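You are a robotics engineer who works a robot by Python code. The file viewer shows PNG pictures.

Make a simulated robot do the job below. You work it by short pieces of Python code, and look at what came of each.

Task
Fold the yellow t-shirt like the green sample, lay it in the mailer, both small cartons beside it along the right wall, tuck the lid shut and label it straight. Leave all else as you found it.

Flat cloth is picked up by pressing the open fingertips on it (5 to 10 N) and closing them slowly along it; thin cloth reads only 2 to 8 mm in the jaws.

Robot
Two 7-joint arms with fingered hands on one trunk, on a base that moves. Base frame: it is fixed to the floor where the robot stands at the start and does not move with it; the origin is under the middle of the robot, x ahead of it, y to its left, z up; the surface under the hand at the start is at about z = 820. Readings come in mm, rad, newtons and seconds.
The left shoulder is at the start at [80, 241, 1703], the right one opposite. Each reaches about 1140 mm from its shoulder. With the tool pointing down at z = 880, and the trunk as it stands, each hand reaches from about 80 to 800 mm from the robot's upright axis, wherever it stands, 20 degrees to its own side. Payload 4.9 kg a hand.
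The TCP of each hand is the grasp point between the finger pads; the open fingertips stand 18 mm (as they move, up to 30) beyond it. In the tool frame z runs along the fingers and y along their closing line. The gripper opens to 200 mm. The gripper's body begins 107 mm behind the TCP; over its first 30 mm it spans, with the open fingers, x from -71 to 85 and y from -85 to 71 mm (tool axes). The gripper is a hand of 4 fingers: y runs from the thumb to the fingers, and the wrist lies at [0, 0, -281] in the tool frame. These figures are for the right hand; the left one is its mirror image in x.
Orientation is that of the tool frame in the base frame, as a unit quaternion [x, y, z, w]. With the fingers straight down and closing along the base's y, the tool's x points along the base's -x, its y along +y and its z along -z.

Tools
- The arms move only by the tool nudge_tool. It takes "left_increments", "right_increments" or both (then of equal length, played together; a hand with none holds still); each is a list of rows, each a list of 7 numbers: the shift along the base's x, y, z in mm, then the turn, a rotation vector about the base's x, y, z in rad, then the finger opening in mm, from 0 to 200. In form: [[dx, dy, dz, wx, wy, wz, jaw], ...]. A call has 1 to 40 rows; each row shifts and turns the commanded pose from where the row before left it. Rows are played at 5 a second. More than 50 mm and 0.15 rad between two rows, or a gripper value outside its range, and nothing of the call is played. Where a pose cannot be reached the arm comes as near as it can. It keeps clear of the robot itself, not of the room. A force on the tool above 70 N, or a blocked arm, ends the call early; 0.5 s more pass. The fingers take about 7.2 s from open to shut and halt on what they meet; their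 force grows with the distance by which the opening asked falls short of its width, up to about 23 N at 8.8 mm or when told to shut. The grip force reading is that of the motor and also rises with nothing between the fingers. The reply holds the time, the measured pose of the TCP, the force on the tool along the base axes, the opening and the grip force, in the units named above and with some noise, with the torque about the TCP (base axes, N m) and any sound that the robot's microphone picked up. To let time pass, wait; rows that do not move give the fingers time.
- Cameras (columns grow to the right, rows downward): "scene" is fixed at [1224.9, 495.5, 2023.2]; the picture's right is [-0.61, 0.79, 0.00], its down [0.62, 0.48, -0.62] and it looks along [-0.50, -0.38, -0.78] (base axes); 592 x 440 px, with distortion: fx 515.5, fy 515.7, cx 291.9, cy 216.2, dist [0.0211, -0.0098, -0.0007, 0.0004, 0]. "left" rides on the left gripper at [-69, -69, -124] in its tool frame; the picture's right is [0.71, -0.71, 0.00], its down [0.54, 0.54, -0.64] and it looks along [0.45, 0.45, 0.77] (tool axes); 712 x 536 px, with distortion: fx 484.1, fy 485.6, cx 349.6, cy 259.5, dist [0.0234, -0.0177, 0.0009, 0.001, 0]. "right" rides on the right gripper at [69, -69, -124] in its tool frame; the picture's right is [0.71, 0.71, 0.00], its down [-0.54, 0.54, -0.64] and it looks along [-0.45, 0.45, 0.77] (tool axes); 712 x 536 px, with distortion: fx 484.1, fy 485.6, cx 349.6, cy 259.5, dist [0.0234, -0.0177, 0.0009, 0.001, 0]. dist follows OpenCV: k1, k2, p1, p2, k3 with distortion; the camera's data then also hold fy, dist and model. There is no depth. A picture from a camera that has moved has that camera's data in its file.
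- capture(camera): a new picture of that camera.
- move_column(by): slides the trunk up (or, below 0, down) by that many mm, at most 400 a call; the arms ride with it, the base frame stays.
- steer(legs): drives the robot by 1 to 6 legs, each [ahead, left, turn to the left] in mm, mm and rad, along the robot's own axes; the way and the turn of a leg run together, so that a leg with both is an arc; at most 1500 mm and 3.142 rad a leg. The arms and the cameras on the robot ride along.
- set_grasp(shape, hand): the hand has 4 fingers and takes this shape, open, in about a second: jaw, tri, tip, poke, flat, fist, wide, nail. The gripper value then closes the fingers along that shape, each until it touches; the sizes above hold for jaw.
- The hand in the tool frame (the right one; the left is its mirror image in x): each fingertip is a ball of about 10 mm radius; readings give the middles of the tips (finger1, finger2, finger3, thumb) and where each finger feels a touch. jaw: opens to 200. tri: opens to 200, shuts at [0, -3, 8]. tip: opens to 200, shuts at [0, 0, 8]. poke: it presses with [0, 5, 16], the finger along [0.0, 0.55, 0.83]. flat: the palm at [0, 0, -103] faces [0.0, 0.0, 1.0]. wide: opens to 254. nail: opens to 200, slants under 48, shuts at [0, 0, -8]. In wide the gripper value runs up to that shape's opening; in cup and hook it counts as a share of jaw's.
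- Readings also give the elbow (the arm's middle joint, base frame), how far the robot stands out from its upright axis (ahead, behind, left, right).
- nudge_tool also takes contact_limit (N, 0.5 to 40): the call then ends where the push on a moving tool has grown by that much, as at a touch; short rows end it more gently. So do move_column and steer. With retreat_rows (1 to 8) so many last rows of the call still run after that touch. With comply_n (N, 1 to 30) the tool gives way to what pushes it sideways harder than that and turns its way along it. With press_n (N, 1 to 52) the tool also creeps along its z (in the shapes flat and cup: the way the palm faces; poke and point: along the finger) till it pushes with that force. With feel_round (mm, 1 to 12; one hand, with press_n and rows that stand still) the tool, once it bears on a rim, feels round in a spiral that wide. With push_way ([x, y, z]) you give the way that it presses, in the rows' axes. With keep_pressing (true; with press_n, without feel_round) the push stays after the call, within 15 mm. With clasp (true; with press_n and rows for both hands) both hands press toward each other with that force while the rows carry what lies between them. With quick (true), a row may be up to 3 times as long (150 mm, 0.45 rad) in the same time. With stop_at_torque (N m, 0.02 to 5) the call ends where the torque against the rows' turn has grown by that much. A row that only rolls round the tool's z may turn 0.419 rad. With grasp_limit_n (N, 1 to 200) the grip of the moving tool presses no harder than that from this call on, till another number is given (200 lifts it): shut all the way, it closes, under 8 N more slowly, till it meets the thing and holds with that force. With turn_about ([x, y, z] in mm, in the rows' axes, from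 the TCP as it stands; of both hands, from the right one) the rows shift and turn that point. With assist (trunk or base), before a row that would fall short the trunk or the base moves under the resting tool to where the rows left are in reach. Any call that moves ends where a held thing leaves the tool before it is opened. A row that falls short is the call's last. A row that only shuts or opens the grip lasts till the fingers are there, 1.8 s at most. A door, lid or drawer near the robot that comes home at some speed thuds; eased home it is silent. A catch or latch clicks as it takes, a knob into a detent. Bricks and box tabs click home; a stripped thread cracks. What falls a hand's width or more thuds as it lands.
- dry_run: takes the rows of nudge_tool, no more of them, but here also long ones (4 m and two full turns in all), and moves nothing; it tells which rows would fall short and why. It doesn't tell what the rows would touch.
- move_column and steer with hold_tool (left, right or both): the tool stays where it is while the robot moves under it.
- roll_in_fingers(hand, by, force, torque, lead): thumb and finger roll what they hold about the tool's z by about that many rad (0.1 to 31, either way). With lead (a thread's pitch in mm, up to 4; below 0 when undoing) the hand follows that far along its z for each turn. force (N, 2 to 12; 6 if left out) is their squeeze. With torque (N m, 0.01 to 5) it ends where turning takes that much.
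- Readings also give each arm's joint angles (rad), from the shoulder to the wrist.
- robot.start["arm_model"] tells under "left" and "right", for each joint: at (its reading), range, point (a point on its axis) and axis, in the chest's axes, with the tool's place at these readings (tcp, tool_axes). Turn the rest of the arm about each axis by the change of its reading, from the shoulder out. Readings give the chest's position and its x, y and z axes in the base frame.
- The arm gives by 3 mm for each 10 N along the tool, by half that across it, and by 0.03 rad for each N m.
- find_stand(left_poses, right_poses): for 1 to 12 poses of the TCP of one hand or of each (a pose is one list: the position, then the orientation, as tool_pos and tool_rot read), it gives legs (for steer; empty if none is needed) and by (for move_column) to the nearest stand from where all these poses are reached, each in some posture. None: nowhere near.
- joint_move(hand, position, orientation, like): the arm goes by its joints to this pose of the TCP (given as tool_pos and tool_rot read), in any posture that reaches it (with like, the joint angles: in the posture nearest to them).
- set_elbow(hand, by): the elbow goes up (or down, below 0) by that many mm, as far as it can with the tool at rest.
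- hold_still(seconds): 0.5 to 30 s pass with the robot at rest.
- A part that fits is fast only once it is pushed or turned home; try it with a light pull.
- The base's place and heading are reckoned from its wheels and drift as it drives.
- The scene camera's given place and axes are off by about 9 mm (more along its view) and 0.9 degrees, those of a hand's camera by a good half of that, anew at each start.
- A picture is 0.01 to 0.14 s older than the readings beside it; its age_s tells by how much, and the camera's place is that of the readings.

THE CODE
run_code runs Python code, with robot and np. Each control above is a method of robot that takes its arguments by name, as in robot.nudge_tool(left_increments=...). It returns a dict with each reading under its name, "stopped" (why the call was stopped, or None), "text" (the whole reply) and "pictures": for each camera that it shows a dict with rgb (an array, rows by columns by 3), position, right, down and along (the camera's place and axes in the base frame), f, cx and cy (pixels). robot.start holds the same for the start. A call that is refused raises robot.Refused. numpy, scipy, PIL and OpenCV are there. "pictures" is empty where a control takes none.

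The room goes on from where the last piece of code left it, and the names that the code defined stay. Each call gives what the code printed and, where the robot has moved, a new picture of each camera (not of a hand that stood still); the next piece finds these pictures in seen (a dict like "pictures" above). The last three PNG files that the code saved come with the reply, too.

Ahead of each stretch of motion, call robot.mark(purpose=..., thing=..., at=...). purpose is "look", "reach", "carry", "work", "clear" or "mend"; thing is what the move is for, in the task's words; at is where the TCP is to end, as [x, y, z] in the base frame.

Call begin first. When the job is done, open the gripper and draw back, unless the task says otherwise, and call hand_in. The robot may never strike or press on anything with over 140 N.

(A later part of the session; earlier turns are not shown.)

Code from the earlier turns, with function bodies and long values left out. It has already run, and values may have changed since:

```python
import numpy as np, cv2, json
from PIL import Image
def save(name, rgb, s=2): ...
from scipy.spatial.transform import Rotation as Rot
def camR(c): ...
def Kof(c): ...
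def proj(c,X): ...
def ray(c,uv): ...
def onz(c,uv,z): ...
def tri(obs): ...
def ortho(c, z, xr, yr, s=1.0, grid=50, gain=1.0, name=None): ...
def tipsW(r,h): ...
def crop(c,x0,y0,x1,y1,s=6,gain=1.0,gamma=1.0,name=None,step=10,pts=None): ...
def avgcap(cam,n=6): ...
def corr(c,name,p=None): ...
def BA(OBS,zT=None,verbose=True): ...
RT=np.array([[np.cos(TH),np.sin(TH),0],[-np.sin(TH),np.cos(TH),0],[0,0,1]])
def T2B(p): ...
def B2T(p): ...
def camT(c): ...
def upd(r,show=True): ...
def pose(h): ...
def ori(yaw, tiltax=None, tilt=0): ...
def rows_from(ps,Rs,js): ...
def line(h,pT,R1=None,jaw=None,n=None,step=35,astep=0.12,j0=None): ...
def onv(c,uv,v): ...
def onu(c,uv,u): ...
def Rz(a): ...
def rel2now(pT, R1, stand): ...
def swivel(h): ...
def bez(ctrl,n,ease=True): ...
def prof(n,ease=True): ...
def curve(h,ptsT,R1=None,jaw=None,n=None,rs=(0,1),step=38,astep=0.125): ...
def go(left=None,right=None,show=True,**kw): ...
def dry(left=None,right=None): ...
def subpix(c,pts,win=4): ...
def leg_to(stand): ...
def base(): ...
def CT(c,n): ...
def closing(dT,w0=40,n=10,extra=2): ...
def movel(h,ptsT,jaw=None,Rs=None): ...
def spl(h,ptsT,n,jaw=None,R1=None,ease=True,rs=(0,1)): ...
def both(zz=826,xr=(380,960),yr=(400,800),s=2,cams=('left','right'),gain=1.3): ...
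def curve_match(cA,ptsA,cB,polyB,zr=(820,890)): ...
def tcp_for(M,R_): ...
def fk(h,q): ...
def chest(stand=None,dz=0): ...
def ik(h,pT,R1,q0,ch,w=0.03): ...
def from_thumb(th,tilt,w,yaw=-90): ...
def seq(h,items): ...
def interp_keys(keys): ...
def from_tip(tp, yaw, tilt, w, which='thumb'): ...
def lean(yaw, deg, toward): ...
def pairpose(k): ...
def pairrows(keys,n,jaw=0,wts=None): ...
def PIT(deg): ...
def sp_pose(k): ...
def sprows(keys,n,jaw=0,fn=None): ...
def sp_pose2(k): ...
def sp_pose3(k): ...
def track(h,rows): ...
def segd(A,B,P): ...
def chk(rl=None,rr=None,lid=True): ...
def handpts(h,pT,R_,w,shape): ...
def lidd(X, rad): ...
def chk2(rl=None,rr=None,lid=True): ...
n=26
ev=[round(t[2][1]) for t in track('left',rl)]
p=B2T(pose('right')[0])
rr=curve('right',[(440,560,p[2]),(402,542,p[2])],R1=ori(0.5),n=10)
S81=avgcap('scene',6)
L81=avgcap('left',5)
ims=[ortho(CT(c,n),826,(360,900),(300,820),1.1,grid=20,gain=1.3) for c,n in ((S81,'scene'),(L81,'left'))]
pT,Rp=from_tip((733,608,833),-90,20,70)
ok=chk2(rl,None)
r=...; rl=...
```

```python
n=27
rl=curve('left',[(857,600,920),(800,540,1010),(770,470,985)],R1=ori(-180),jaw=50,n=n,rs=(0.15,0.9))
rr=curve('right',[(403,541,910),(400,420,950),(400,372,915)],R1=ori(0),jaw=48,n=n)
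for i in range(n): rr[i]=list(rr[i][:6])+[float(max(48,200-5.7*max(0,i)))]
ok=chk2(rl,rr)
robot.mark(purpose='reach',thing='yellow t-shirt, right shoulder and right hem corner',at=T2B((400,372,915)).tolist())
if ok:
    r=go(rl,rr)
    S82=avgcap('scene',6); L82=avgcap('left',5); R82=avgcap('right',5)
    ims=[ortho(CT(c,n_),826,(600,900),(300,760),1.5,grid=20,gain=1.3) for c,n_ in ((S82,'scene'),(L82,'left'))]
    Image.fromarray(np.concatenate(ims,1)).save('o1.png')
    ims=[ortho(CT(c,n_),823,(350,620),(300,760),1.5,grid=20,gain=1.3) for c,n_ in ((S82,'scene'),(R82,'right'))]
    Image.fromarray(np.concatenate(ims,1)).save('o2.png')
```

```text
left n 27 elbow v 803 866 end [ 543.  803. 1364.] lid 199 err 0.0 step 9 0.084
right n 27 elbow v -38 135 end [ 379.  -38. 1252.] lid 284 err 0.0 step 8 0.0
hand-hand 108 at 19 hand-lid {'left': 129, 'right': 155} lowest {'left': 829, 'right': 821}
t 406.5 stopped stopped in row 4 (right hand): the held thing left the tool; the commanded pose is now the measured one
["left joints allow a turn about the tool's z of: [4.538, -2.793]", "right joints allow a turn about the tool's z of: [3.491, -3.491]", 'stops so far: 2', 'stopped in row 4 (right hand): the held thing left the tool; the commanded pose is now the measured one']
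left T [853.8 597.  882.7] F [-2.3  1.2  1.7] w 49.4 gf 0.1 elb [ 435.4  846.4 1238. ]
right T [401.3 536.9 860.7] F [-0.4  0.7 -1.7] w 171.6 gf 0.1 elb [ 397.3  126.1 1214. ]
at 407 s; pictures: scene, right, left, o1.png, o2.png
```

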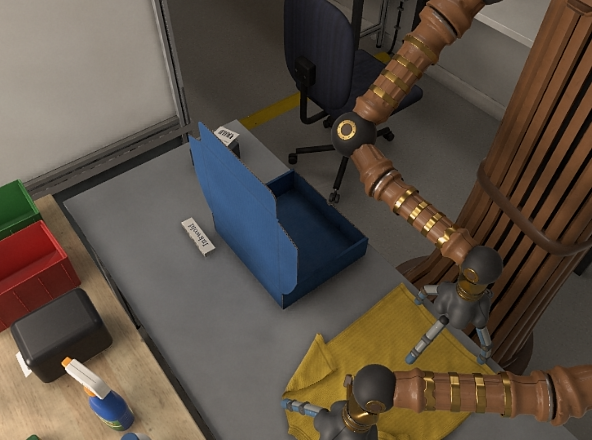

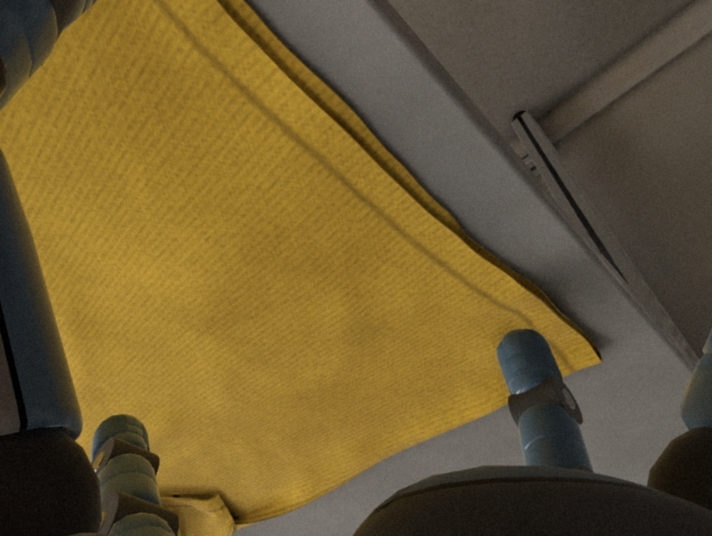

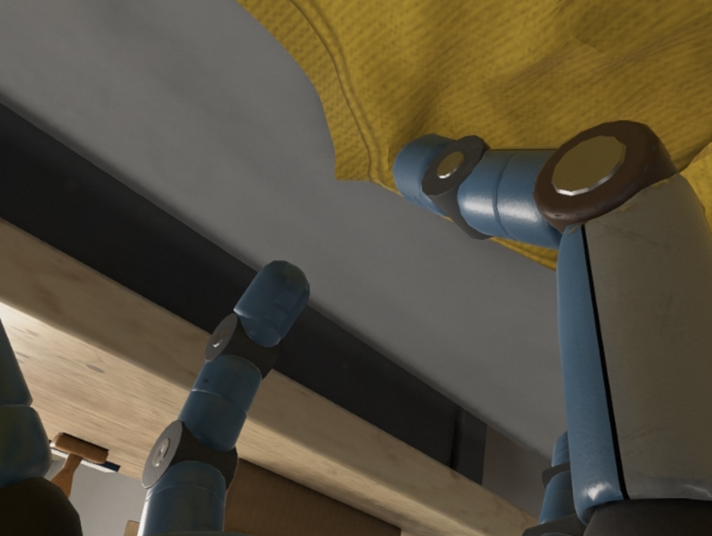

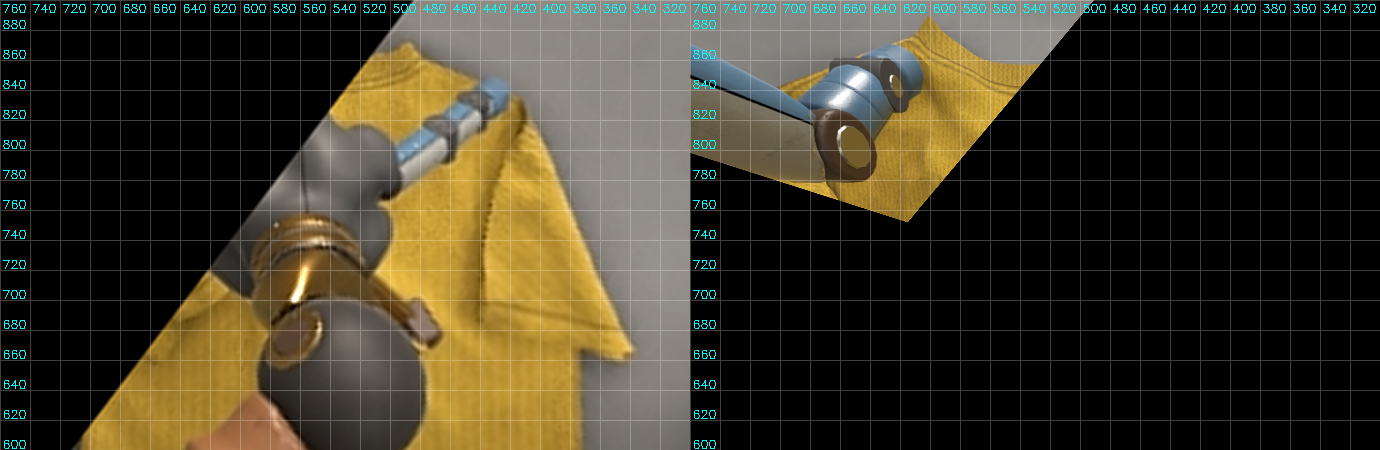

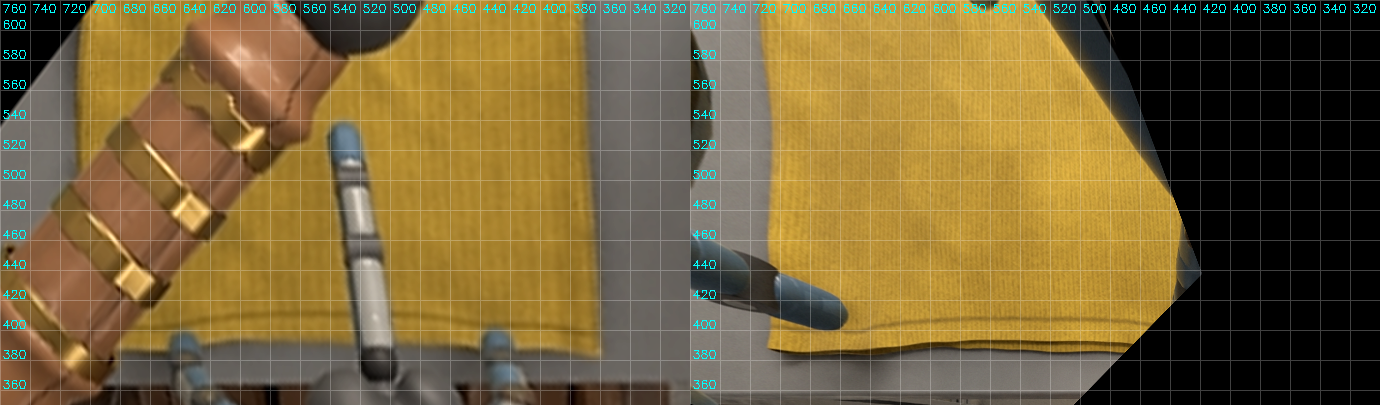

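```python
n=23
rl=curve('left',[(850,590,940),(800,540,1000),(775,470,975)],R1=ori(-180),jaw=50,n=n,rs=(0.05,0.9))
rr=curve('right',[(402,520,915),(400,420,940),(398,372,905)],R1=ori(0),jaw=48,n=n)
for i in range(n): rr[i]=list(rr[i][:6])+[float(max(48,171-5.7*(i+1)))]
ok=chk2(rl,rr)
if ok:
    r=go(rl,rr)
    S82=avgcap('scene',6); L82=avgcap('left',5); R82=avgcap('right',5)
    ims=[ortho(CT(c,n_),826,(600,900),(300,760),1.5,grid=20,gain=1.3) for c,n_ in ((S82,'scene'),(L82,'left'))]
    Image.fromarray(np.concatenate(ims,1)).save('o1.png')
    ims=[ortho(CT(c,n_),823,(350,620),(300,760),1.5,grid=20,gain=1.3) for c,n_ in ((S82,'scene'),(R82,'right'))]
    Image.fromarray(np.concatenate(ims,1)).save('o2.png')
```

```text
left n 23 elbow v 798 867 end [ 543.  798. 1357.] lid 201 err 0.0 step 9 0.088
right n 23 elbow v -38 126 end [ 375.  -38. 1248.] lid 286 err 0.0 step 9 0.0
hand-hand 110 at 16 hand-lid {'left': 132, 'right': 156} lowest {'left': 855, 'right': 844}
t 412.0 stopped None
["left joints allow a turn about the tool's z of: [2.443, -4.189]", "right joints allow a turn about the tool's z of: [3.84, -3.491]", 'stops so far: 2']
left T [775.5 469.9 975.4] F [-0.5  1.1  0.3] w 50.2 gf 0.1 elb [ 539.6  800.1 1362. ]
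right T [398.3 372.4 905.5] F [ 0.3  0.7 -0.6] w 48.6 gf 0.1 elb [ 372.2  -38.8 1244. ]
at 412 s; pictures: scene, right, left, o1.png, o2.png
```

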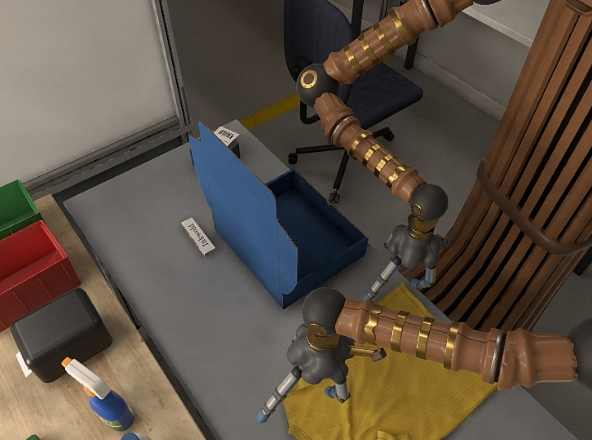

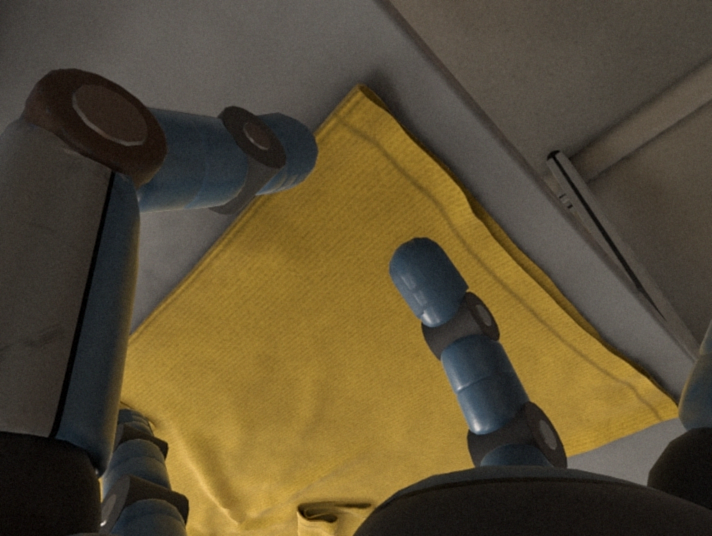

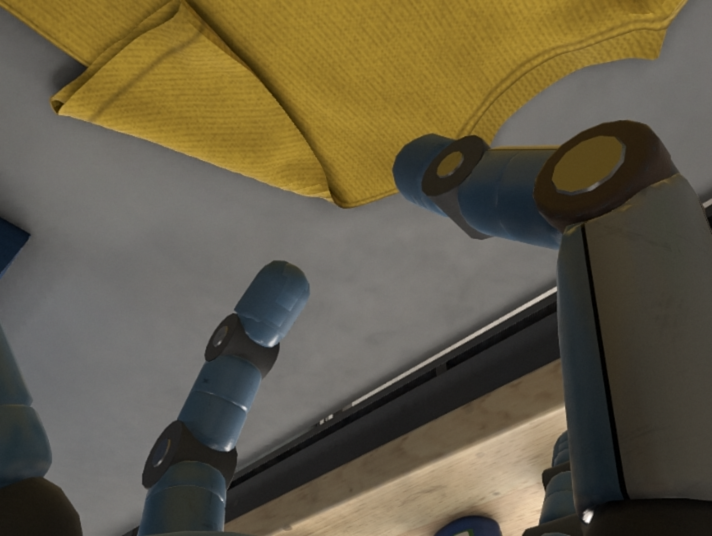

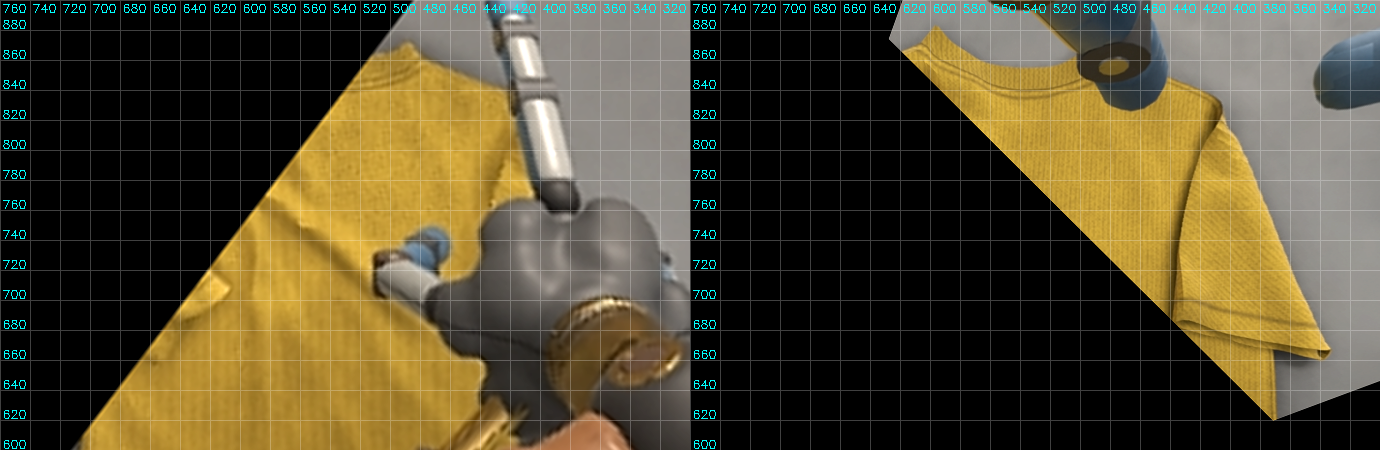

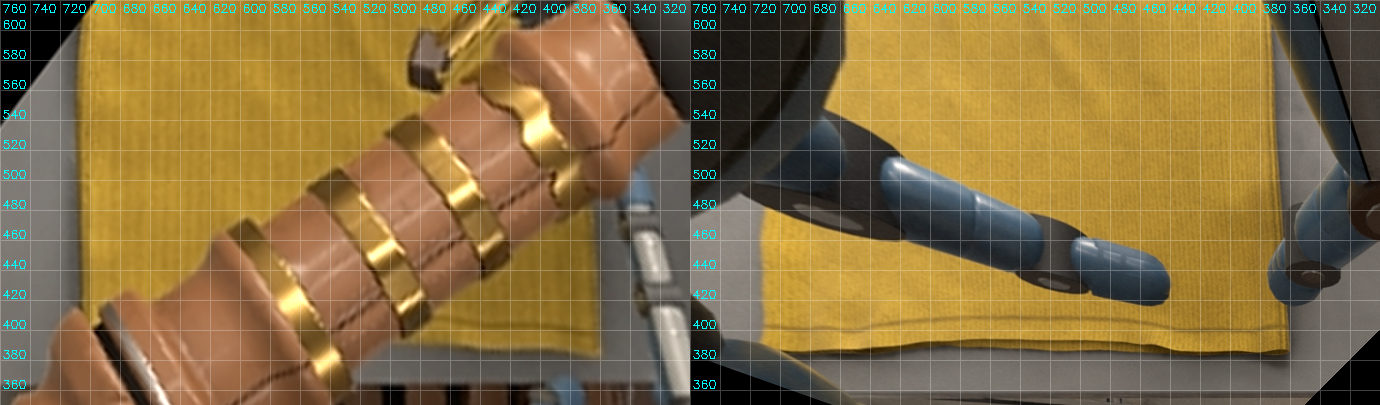

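```python
n=8
Rl=PIT(-7)*ori(-176); Rr=PIT(9)*ori(0)
rl=curve('left',[(780,402,930),(781,401,848)],R1=Rl,jaw=38,n=n,rs=(0,0.7))
rr=curve('right',[(402,380,890),(402,381,847)],R1=Rr,jaw=44,n=n,rs=(0,0.7))
ok=chk2(rl,rr)
if ok:
    r=go(rl,rr,show=False)
    r=go([[0,0,0,0,0,0,38]]*8,[[0,0,0,0,0,0,44]]*8,press_n=8)
    for h in ('left','right'): print([np.round(B2T(p),1) for p in tipsW(r,h)])
```

```text
left n 8 elbow v 674 787 end [ 551.  674. 1293.] lid 162 err 0.0 step 23 0.031
right n 8 elbow v -37 -22 end [ 363.  -22. 1221.] lid 301 err 0.0 step 9 0.034
hand-hand 71 at 6 hand-lid {'left': 88, 'right': 157} lowest {'left': 828, 'right': 826}
t 416.2 stopped None
["left joints allow a turn about the tool's z of: [2.269, -3.84]", "right joints allow a turn about the tool's z of: [3.665, -3.665]", 'stops so far: 2']
left T [779.6 400.4 839.7] F [-1.   2.2  8.8] w 38.0 gf 0.1 elb [ 546.1  673.9 1289. ]
right T [402.9 380.7 839.4] F [-2.5 -0.4  8.5] w 43.7 gf 0.1 elb [ 358.7  -21.5 1217. ]
[array([635.9, 390.4, 870.4]), array([779.6, 372.4, 830.7]), array([925.3, 410.7, 835.8]), array([776.5, 428.7, 832.3])]
[array([260.4, 380.6, 828.2]), array([404.1, 411. , 832.3]), array([544.7, 381.1, 875.3]), array([404.1, 349.8, 831.6])]
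at 416 s; pictures: scene, right, left
```

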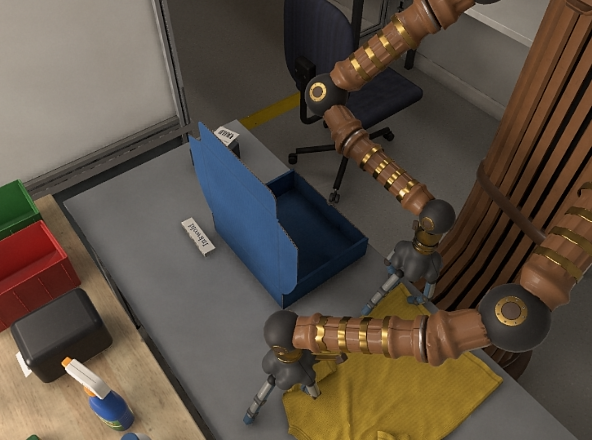

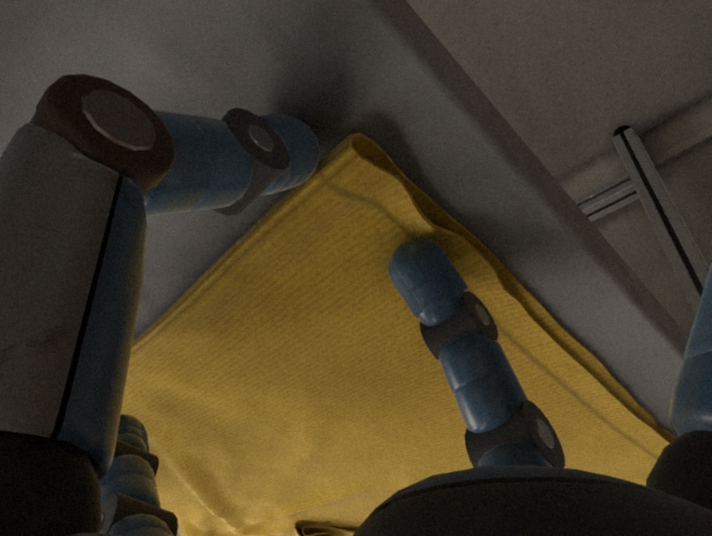

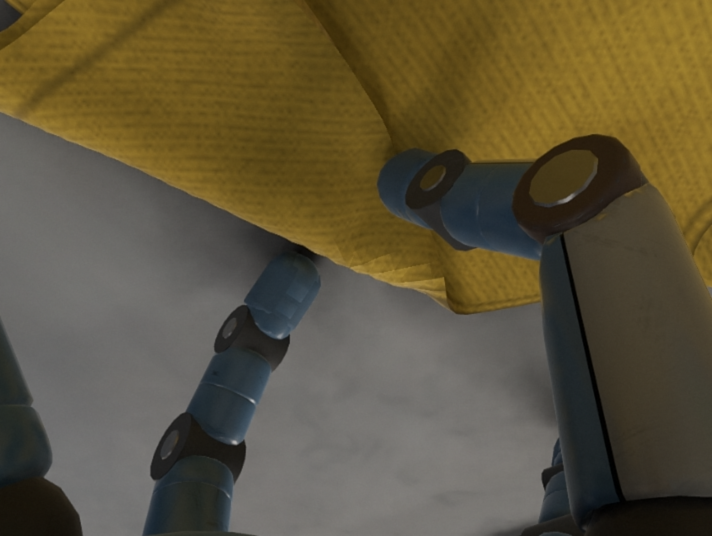

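```python
r=go(closing((0,17,0),38,10,2),closing((0,20,0),44,10,2),press_n=7)
for h in ('left','right'): print([np.round(B2T(p),1) for p in tipsW(r,h)], r[h+'_fingertips'])
```

```text
t 418.9 stopped None
["left joints allow a turn about the tool's z of: [2.269, -3.84]", "right joints allow a turn about the tool's z of: [3.665, -3.84]", 'stops so far: 2']
left T [780.2 416.1 835.9] F [-0.4 -1.8  8.1] w 19.8 gf 23.1 elb [ 541.5  692.4 1286. ]
right T [404.2 399.7 835. ] F [-0.5 -1.2  5.2] w 16.4 gf 22.6 elb [ 361.4   -3.3 1210. ]
[array([664. , 409.1, 840.4]), array([779.8, 408.3, 833.7]), array([913.6, 421.7, 827.2]), array([780.3, 428.3, 832. ])] [[-116.3, 0.2, 7.0], [-0.6, 7.8, 2.3], [133.7, 2.2, -4.5], [1.2, -12.2, 3.8]]
[array([290.8, 400.5, 811. ]), array([405.2, 408.5, 832.4]), array([519. , 400. , 846.2]), array([404.5, 389.9, 832.1])] [[115.8, 0.7, 5.9], [-0.6, 8.8, 2.7], [-115.1, 0.4, 6.9], [0.2, -9.8, 2.9]]
at 419 s; pictures: scene, right, left
```

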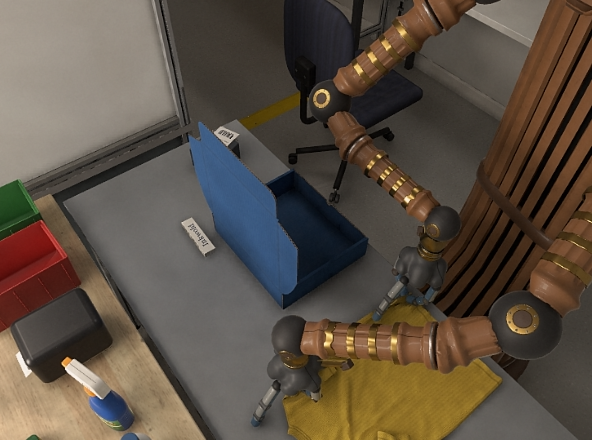

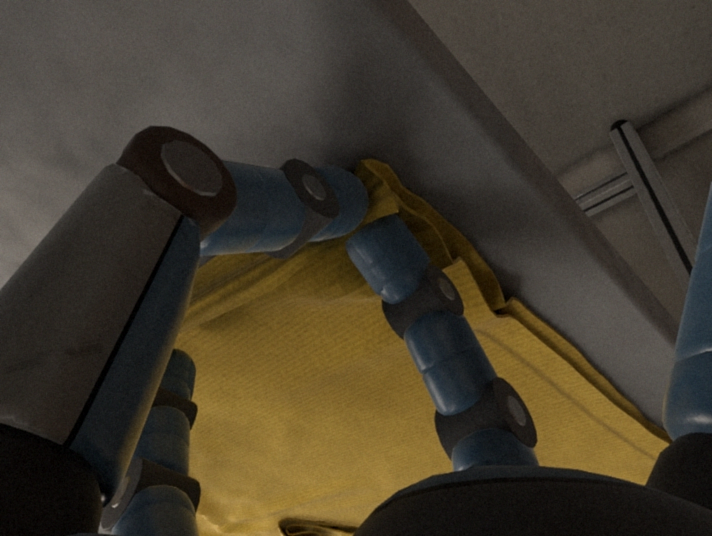

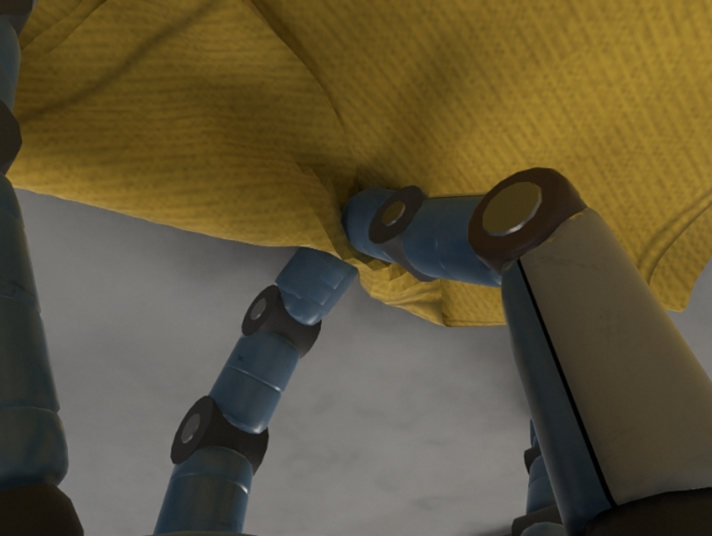

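```python
robot.mark(purpose='work',thing='yellow t-shirt, right side fold',at=T2B((404,485,850)).tolist())
rl=spl('left',[(779,418,855),(778,428,880)],7); rr=spl('right',[(405,401,855),(406,412,880)],7)
r=go(rl,rr)
cs=avgcap('scene',4);crop(cs,270,270,460,440,5,gain=1.2,name='c1.png')
```

```text
t 420.9 stopped None
["left joints allow a turn about the tool's z of: [2.269, -3.84]", "right joints allow a turn about the tool's z of: [3.665, -3.84]", 'stops so far: 2']
left T [776.4 430.8 876.9] F [-1.   1.5  0.2] w 16.9 gf 10.1 elb [ 542.8  720.5 1301. ]
right T [406.5 412.6 877.3] F [-0.8 -0.6 -2.1] w 13.5 gf 10.9 elb [ 371.3    2.3 1218. ]
at 421 s; pictures: scene, right, left, c1.png
```

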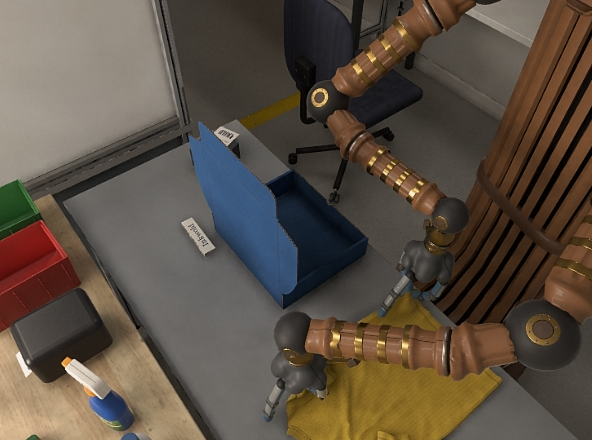

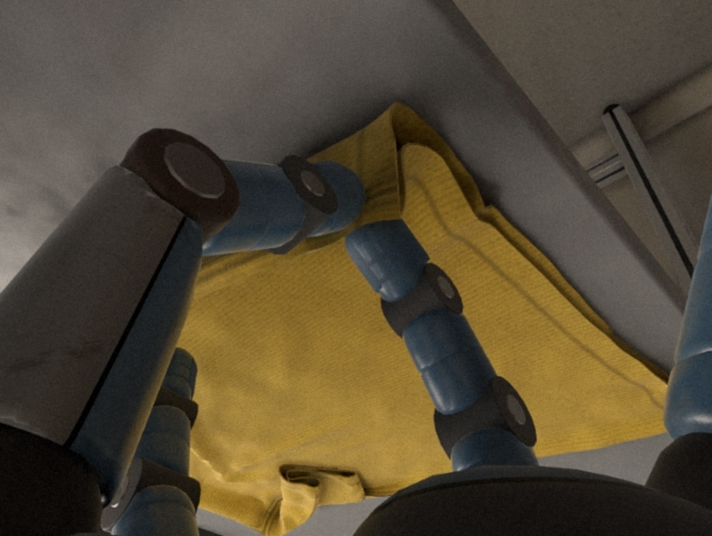

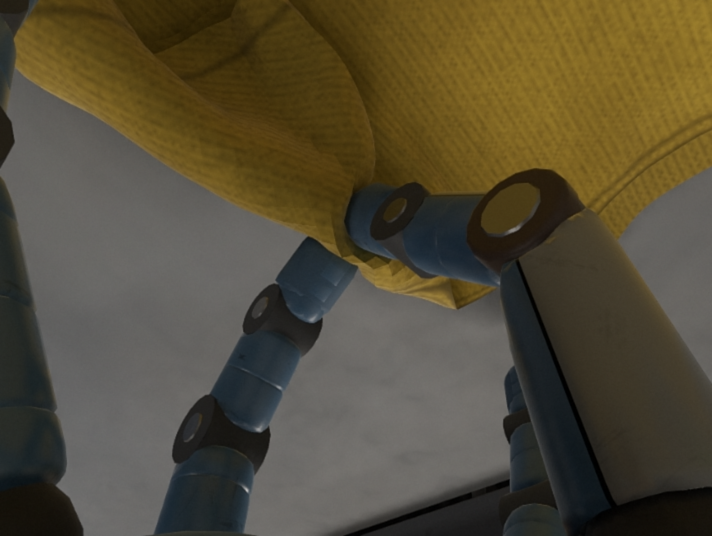

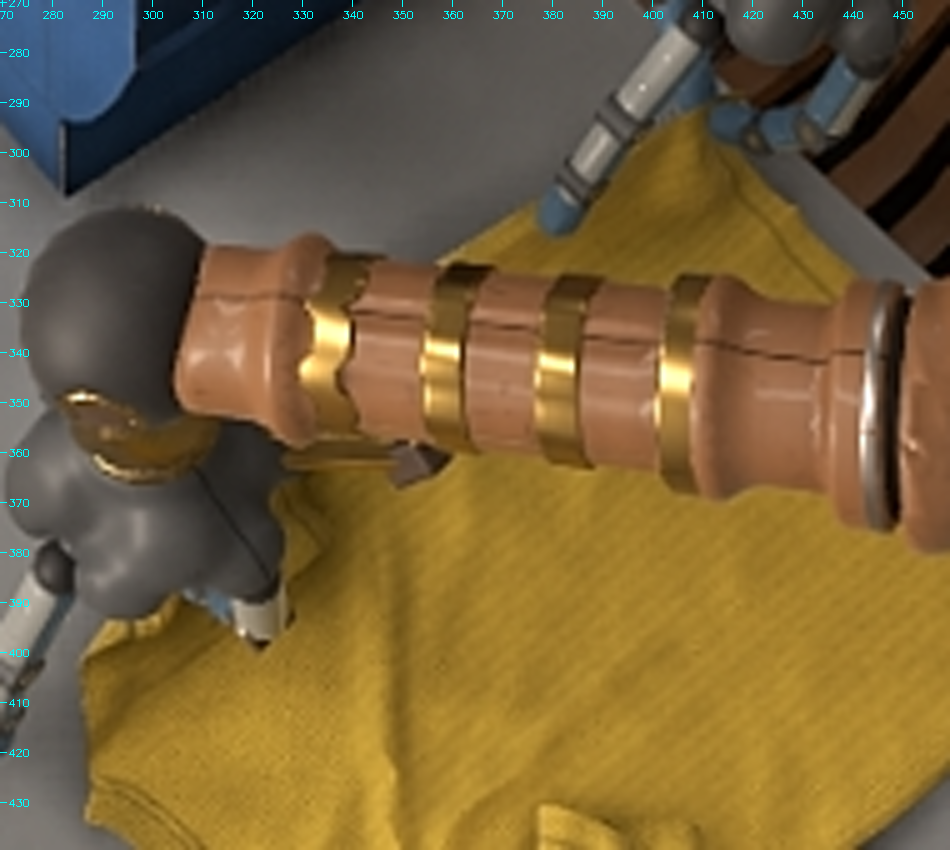

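```python
def ROLL(deg): return Rot.from_rotvec(T2B((-1,0,0))*np.radians(deg))   # >0: wrist toward +v
print(np.round((ROLL(20)*ori(0)).apply([0,0,-281])@RT))
rl=spl('left',[(777,455,895),(777,480,890),(777,493,872)],12,R1=ROLL(22)*PIT(-3)*ori(-178))
rr=spl('right',[(407,447,902),(407,485,897),(407,504,872)],12,R1=ROLL(22)*PIT(6)*ori(0))
ok=chk2(rl,rr)
if ok:
    r=go(rl,rr)
    S83=avgcap('scene',6); L83=avgcap('left',5); R83=avgcap('right',5)
    ims=[ortho(CT(c,n_),828,(360,900),(340,740),1.3,grid=20,gain=1.3) for c,n_ in ((S83,'scene'),(R83,'right'))]
    Image.fromarray(np.concatenate(ims,1)).save('o1.png')
```

```text
[ -0.  96. 264.]
left n 12 elbow v 724 827 end [ 469.  827. 1256.] lid 184 err 0.0 step 8 0.037
right n 12 elbow v 10 205 end [ 403.  205. 1224.] lid 283 err 0.0 step 11 0.037
hand-hand 115 at 4 hand-lid {'left': 112, 'right': 200} lowest {'left': 847, 'right': 843}
t 427.3 stopped None
["left joints allow a turn about the tool's z of: [1.92, -4.014]", "right joints allow a turn about the tool's z of: [3.142, -3.316]", 'stops so far: 2']
left T [776.5 493.1 871.4] F [-1.2  1.1  0.4] w 14.8 gf 11.0 elb [ 464.5  828.9 1257. ]
right T [406.9 503.9 871.6] F [-1.1 -1.3 -1.9] w 13.5 gf 10.5 elb [ 399.   202.8 1221. ]
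at 429 s; pictures: scene, right, left, o1.png
```

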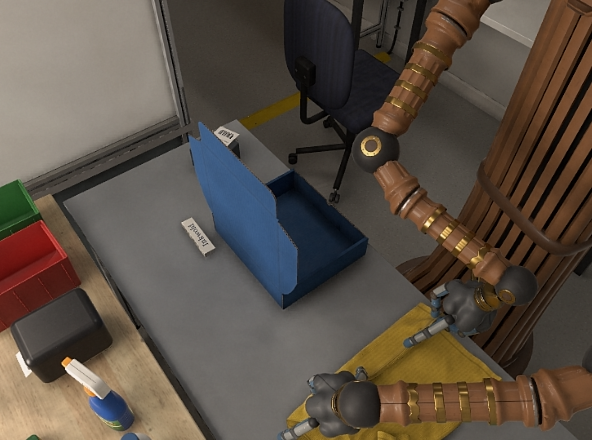

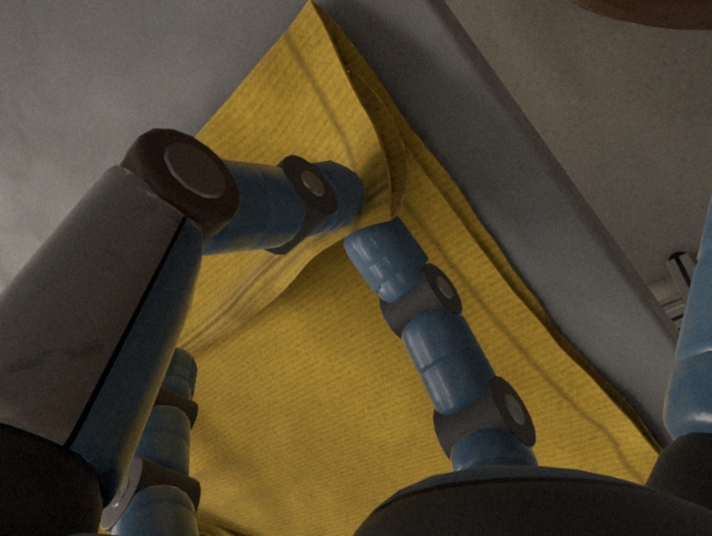

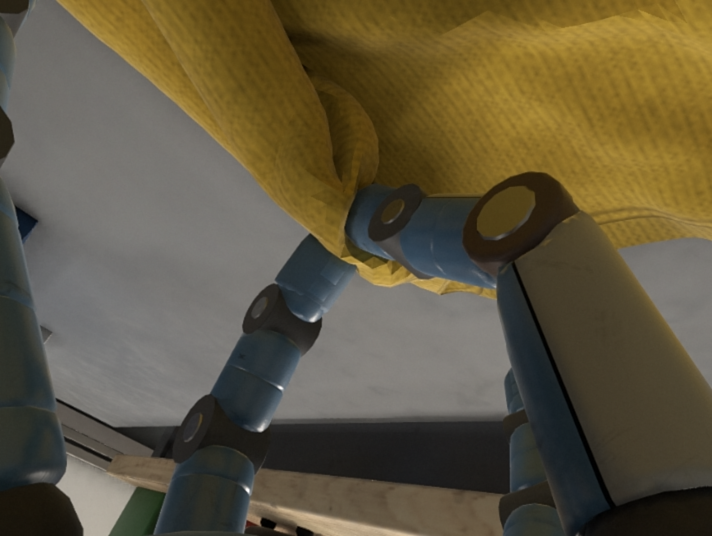

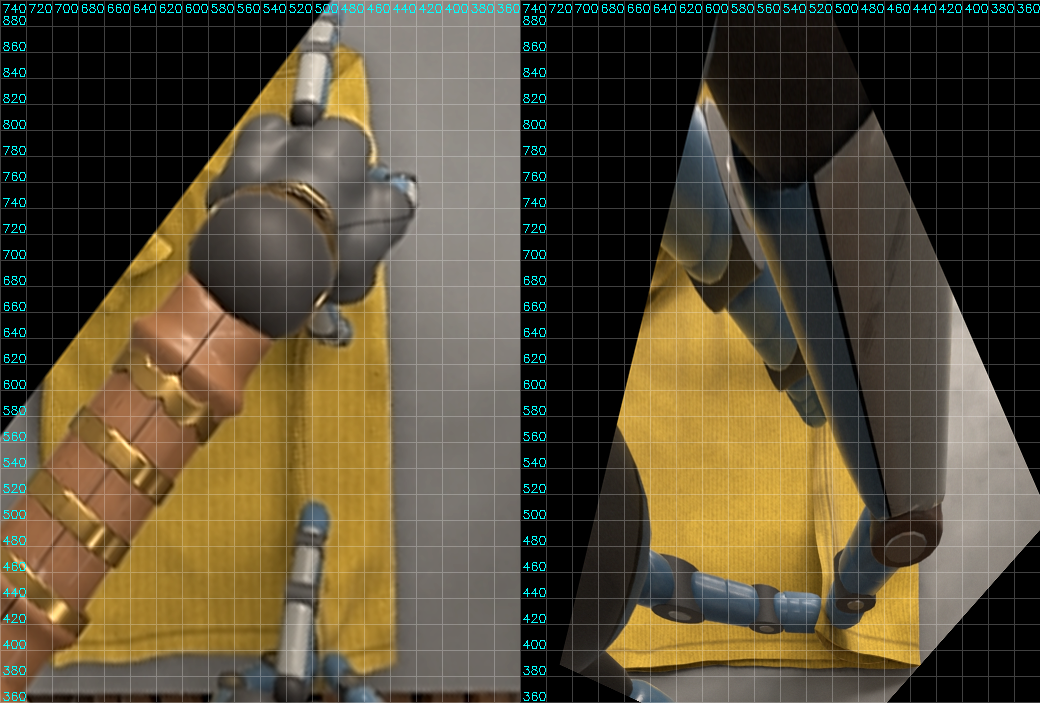

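```python
rl=spl('left',[(778,492,860),(779,489,850)],4); rr=spl('right',[(405,508,860),(404,510,849)],4)
ws=[6,12,18,24,28]
rl+=[[*T2B((0,0.5,1.3)).tolist(),0,0,0,w] for w in ws]; rr+=[[*T2B((0,0.5,1.3)).tolist(),0,0,0,w] for w in ws]
r=go(rl,rr,show=False)
n=18
rl=curve('left',[(779,520,905),(770,600,1010),(745,640,985)],R1=ori(-90),jaw=40,n=n,rs=(0.15,1))
rr=curve('right',[(404,540,905),(402,600,960),(400,660,935)],R1=ori(0),jaw=50,n=n,rs=(0.15,1))
ok=chk2(rl,rr)
robot.mark(purpose='reach',thing='yellow t-shirt, left shoulder and left hem corner',at=T2B((400,660,935)).tolist())
if ok:
    r=go(rl,rr)
    S84=avgcap('scene',6); L84=avgcap('left',5); R84=avgcap('right',5)
    ims=[ortho(CT(c,n_),828,(360,900),(400,760),1.3,grid=20,gain=1.3) for c,n_ in ((S84,'scene'),(L84,'left'),(R84,'right'))]
    Image.fromarray(np.concatenate(ims,1)).save('o1.png')
```

```text
left n 18 elbow v 823 910 end [ 431.  910. 1296.] lid 294 err 0.0 step 13 0.113
right n 18 elbow v 217 246 end [ 400.  246. 1232.] lid 283 err 0.0 step 11 0.028
hand-hand 66 at 2 hand-lid {'left': 163, 'right': 267} lowest {'left': 831, 'right': 827}
t 436.4 stopped None
["left joints allow a turn about the tool's z of: [3.84, -2.618]", "right joints allow a turn about the tool's z of: [3.316, -3.316]", 'stops so far: 2']
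left T [744.4 640.4 984.6] F [-0.9  1.3  0.2] w 40.0 gf 0.0 elb [ 430.   909.9 1304. ]
right T [399.7 659.2 935.2] F [-0.1  0.4 -2.1] w 51.0 gf 0.0 elb [ 397.4  242.6 1230. ]
at 436 s; pictures: scene, right, left, o1.png
```

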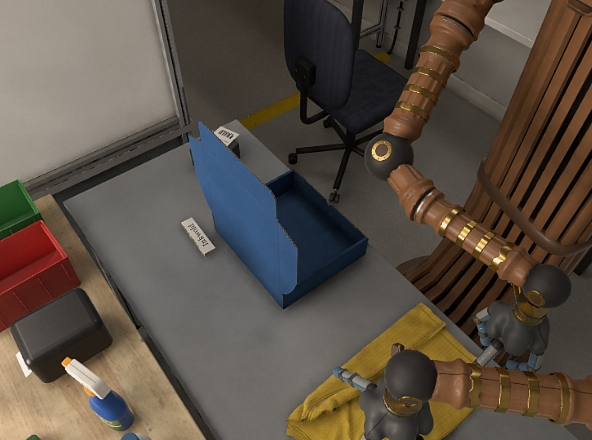

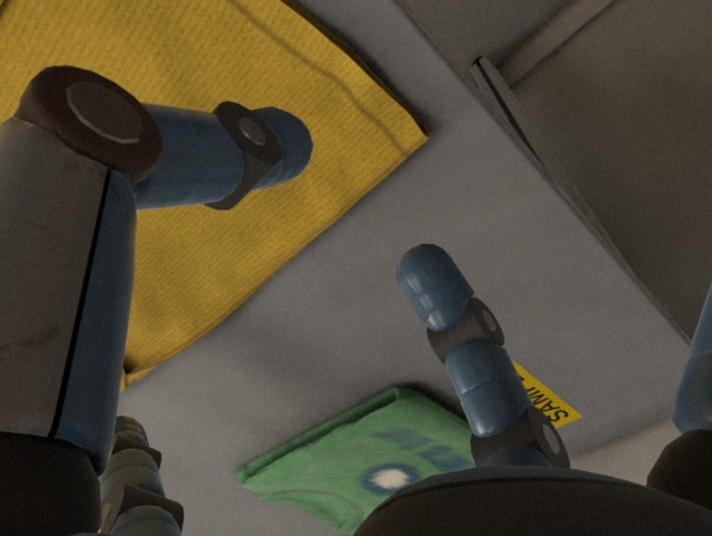

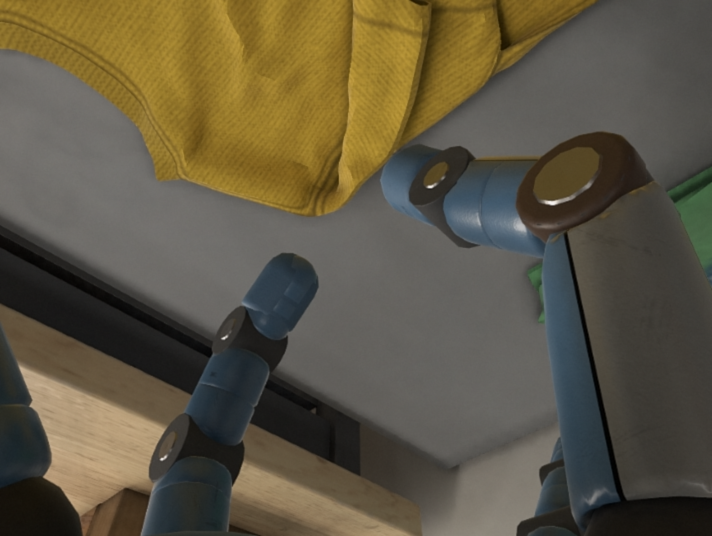

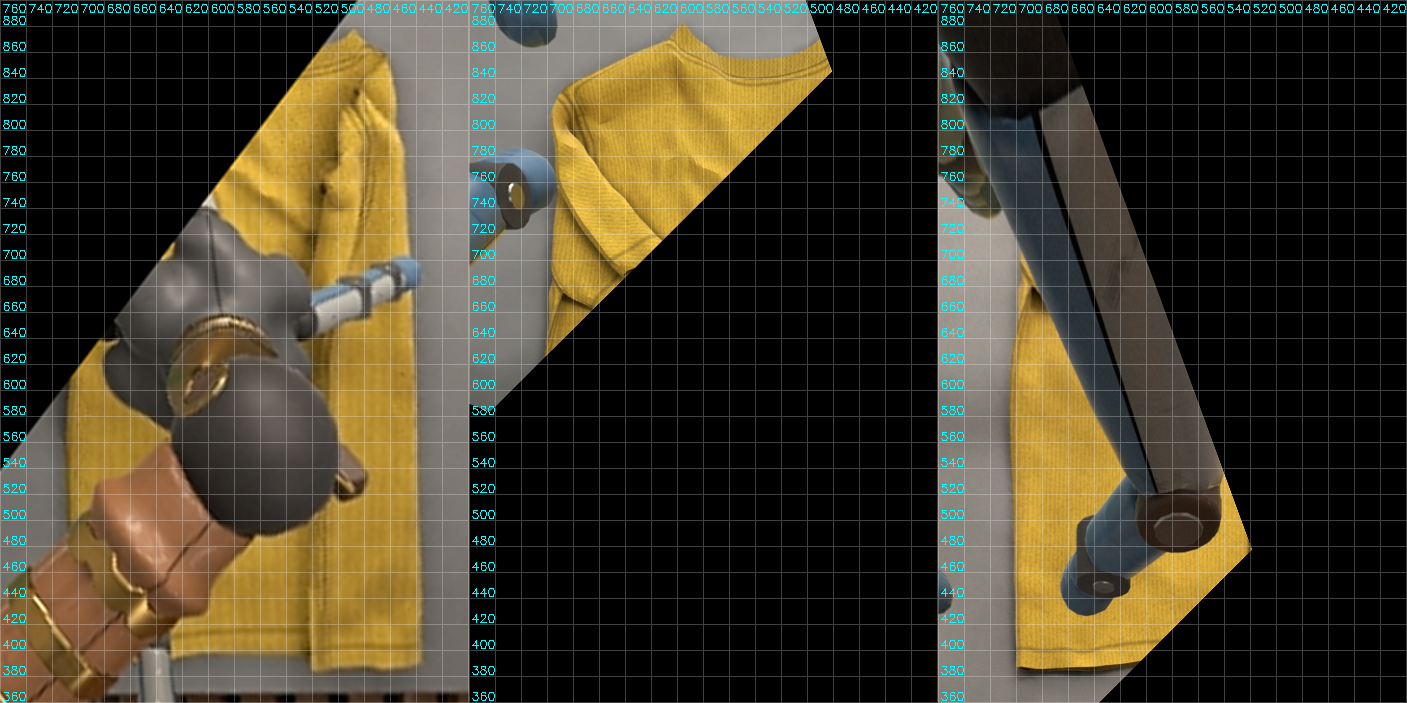

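```python
n=8
Rl=lean(-137,5,(0.73,0.69)); Rl=lean(-137,5,(-0.73,-0.69)) if False else Rl
rl=curve('left',[(722,640,950),(714,639,895)],R1=Rl,jaw=46,n=n,rs=(0,0.9))
rr=curve('right',[(404,680,900),(404,680,848)],R1=PIT(9)*ori(0),jaw=44,n=n,rs=(0,0.7))
X,_=handpts('left',np.array([714,639,844.]),Rl,0,'tip'); print(np.round(X[[23,31]]))
ok=chk2(rl,rr)
if ok:
    r=go(rl,rr)
    L85=avgcap('left',5); R85=avgcap('right',5)
    ims=[ortho(CT(c,n_),830,(620,860),(540,740),2.8,grid=20,gain=1.3) for c,n_ in ((L84,'left'),(L85,'left'))]
    Image.fromarray(np.concatenate(ims,1)).save('o1.png')
```

```text
[[798. 717. 828.]
 [629. 560. 848.]]
left n 8 elbow v 911 917 end [ 426.  911. 1289.] lid 357 err 0.0 step 15 0.141
right n 8 elbow v 248 274 end [ 373.  274. 1211.] lid 295 err 0.0 step 14 0.035
hand-hand 110 at 4 hand-lid {'left': 198, 'right': 389} lowest {'left': 875, 'right': 827}
t 438.6 stopped None
["left joints allow a turn about the tool's z of: [2.967, -3.316]", "right joints allow a turn about the tool's z of: [3.316, -3.491]", 'stops so far: 2']
left T [714.6 638.9 895.2] F [-2.8  0.8 -0.8] w 45.8 gf 0.0 elb [ 419.6  910.4 1291. ]
right T [404.2 680.1 847.5] F [-0.8  0.2 -1.5] w 44.2 gf 0.1 elb [ 373.2  273.7 1214. ]
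at 439 s; pictures: scene, right, left, o1.png
```

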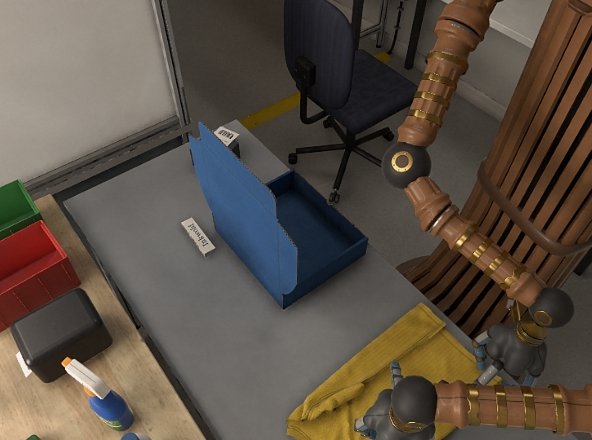

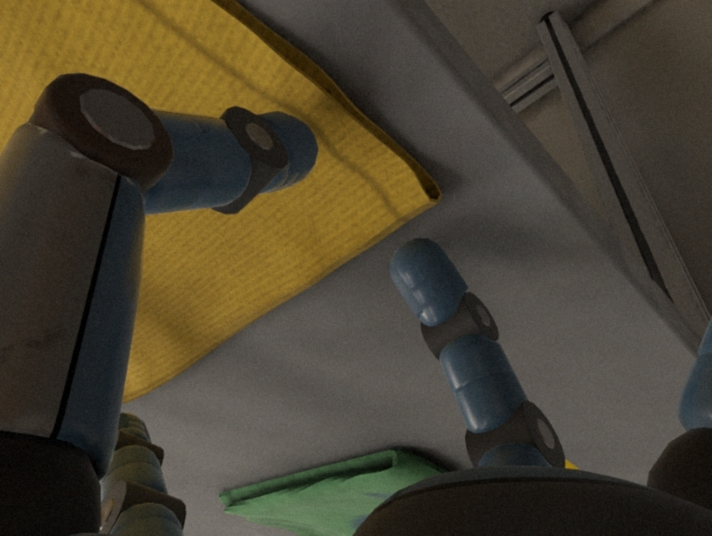

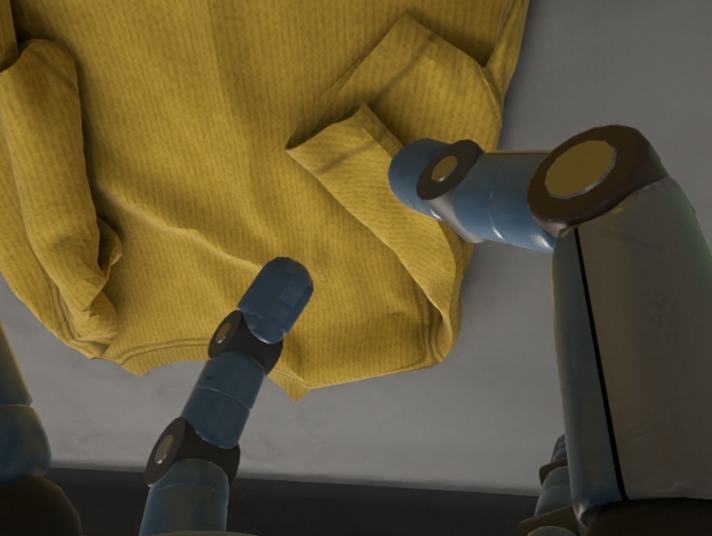

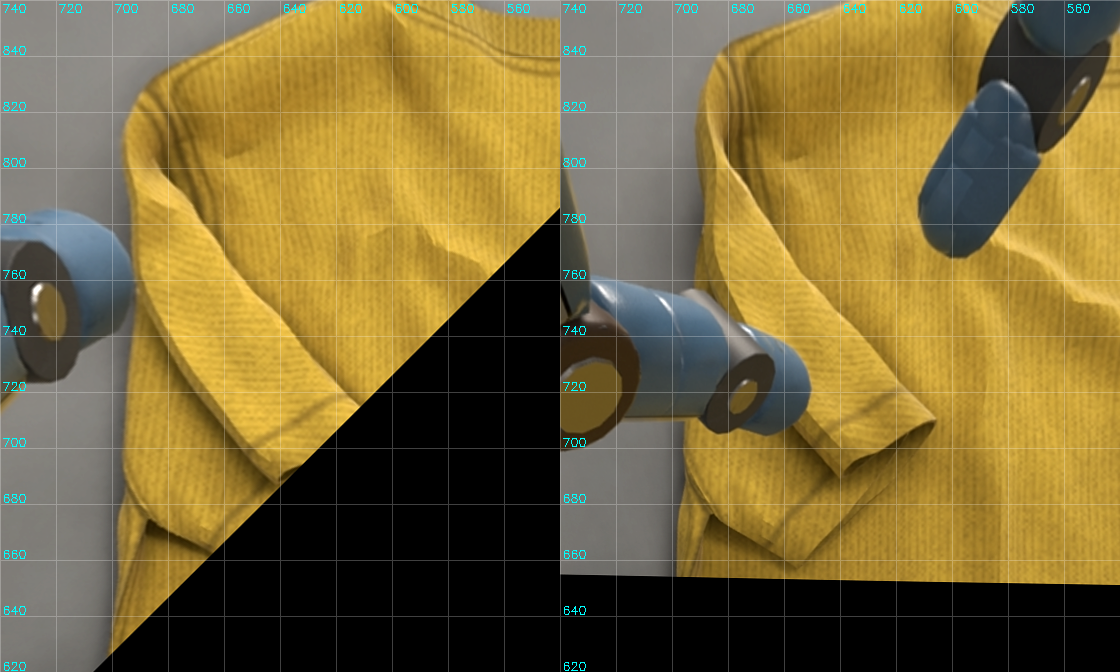

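```python
r=go(curve('left',[(710.5,635,842)],jaw=48,n=5),show=False)
r=go(None,[[0,0,0,0,0,0,44]]*7+closing((0,-20,0),44,10,2),press_n=8,show=False)
print([np.round(B2T(p),1) for p in tipsW(r,'left')])
r=go(closing((15,-16,0),48,11,2))
for h in ('left','right'): print([np.round(B2T(p),1) for p in tipsW(r,h)], r[h+'_fingertips'])
```

```text
[array([603.6, 535.5, 870.2]), array([732.4, 609.1, 835.3]), array([818.3, 735.2, 843.1]), array([686. , 658.3, 834.5])]
t 447.7 stopped None
["left joints allow a turn about the tool's z of: [2.967, -3.316]", 'stops so far: 2']
left T [725.7 619.9 843.1] F [-1.1  2.2  1.1] w 12.0 gf 23.1 elb [ 431.3  879.4 1267. ]
right T [407.4 662.3 834.8] F [0.2 2.7 7.7] w 17.7 gf 22.9 elb [ 370.5  255.5 1204. ]
[array([639.4, 539.6, 847.5]), array([731.9, 612.1, 839.2]), array([812. , 700.1, 828. ]), array([718. , 627.3, 837.4])] [[-117.8, -0.4, 5.7], [-0.5, 9.9, 4.1], [118.6, 0.3, 5.0], [-0.1, -10.7, 5.6]]
[array([294.5, 662.5, 810.9]), array([408.1, 673. , 831. ]), array([523.2, 662.2, 846.6]), array([407.5, 653.3, 832. ])] [[115.3, -0.1, 5.7], [0.0, 10.7, 3.8], [-116.2, 0.3, 6.7], [0.4, -9.0, 2.8]]
at 448 s; pictures: scene, right, left
```

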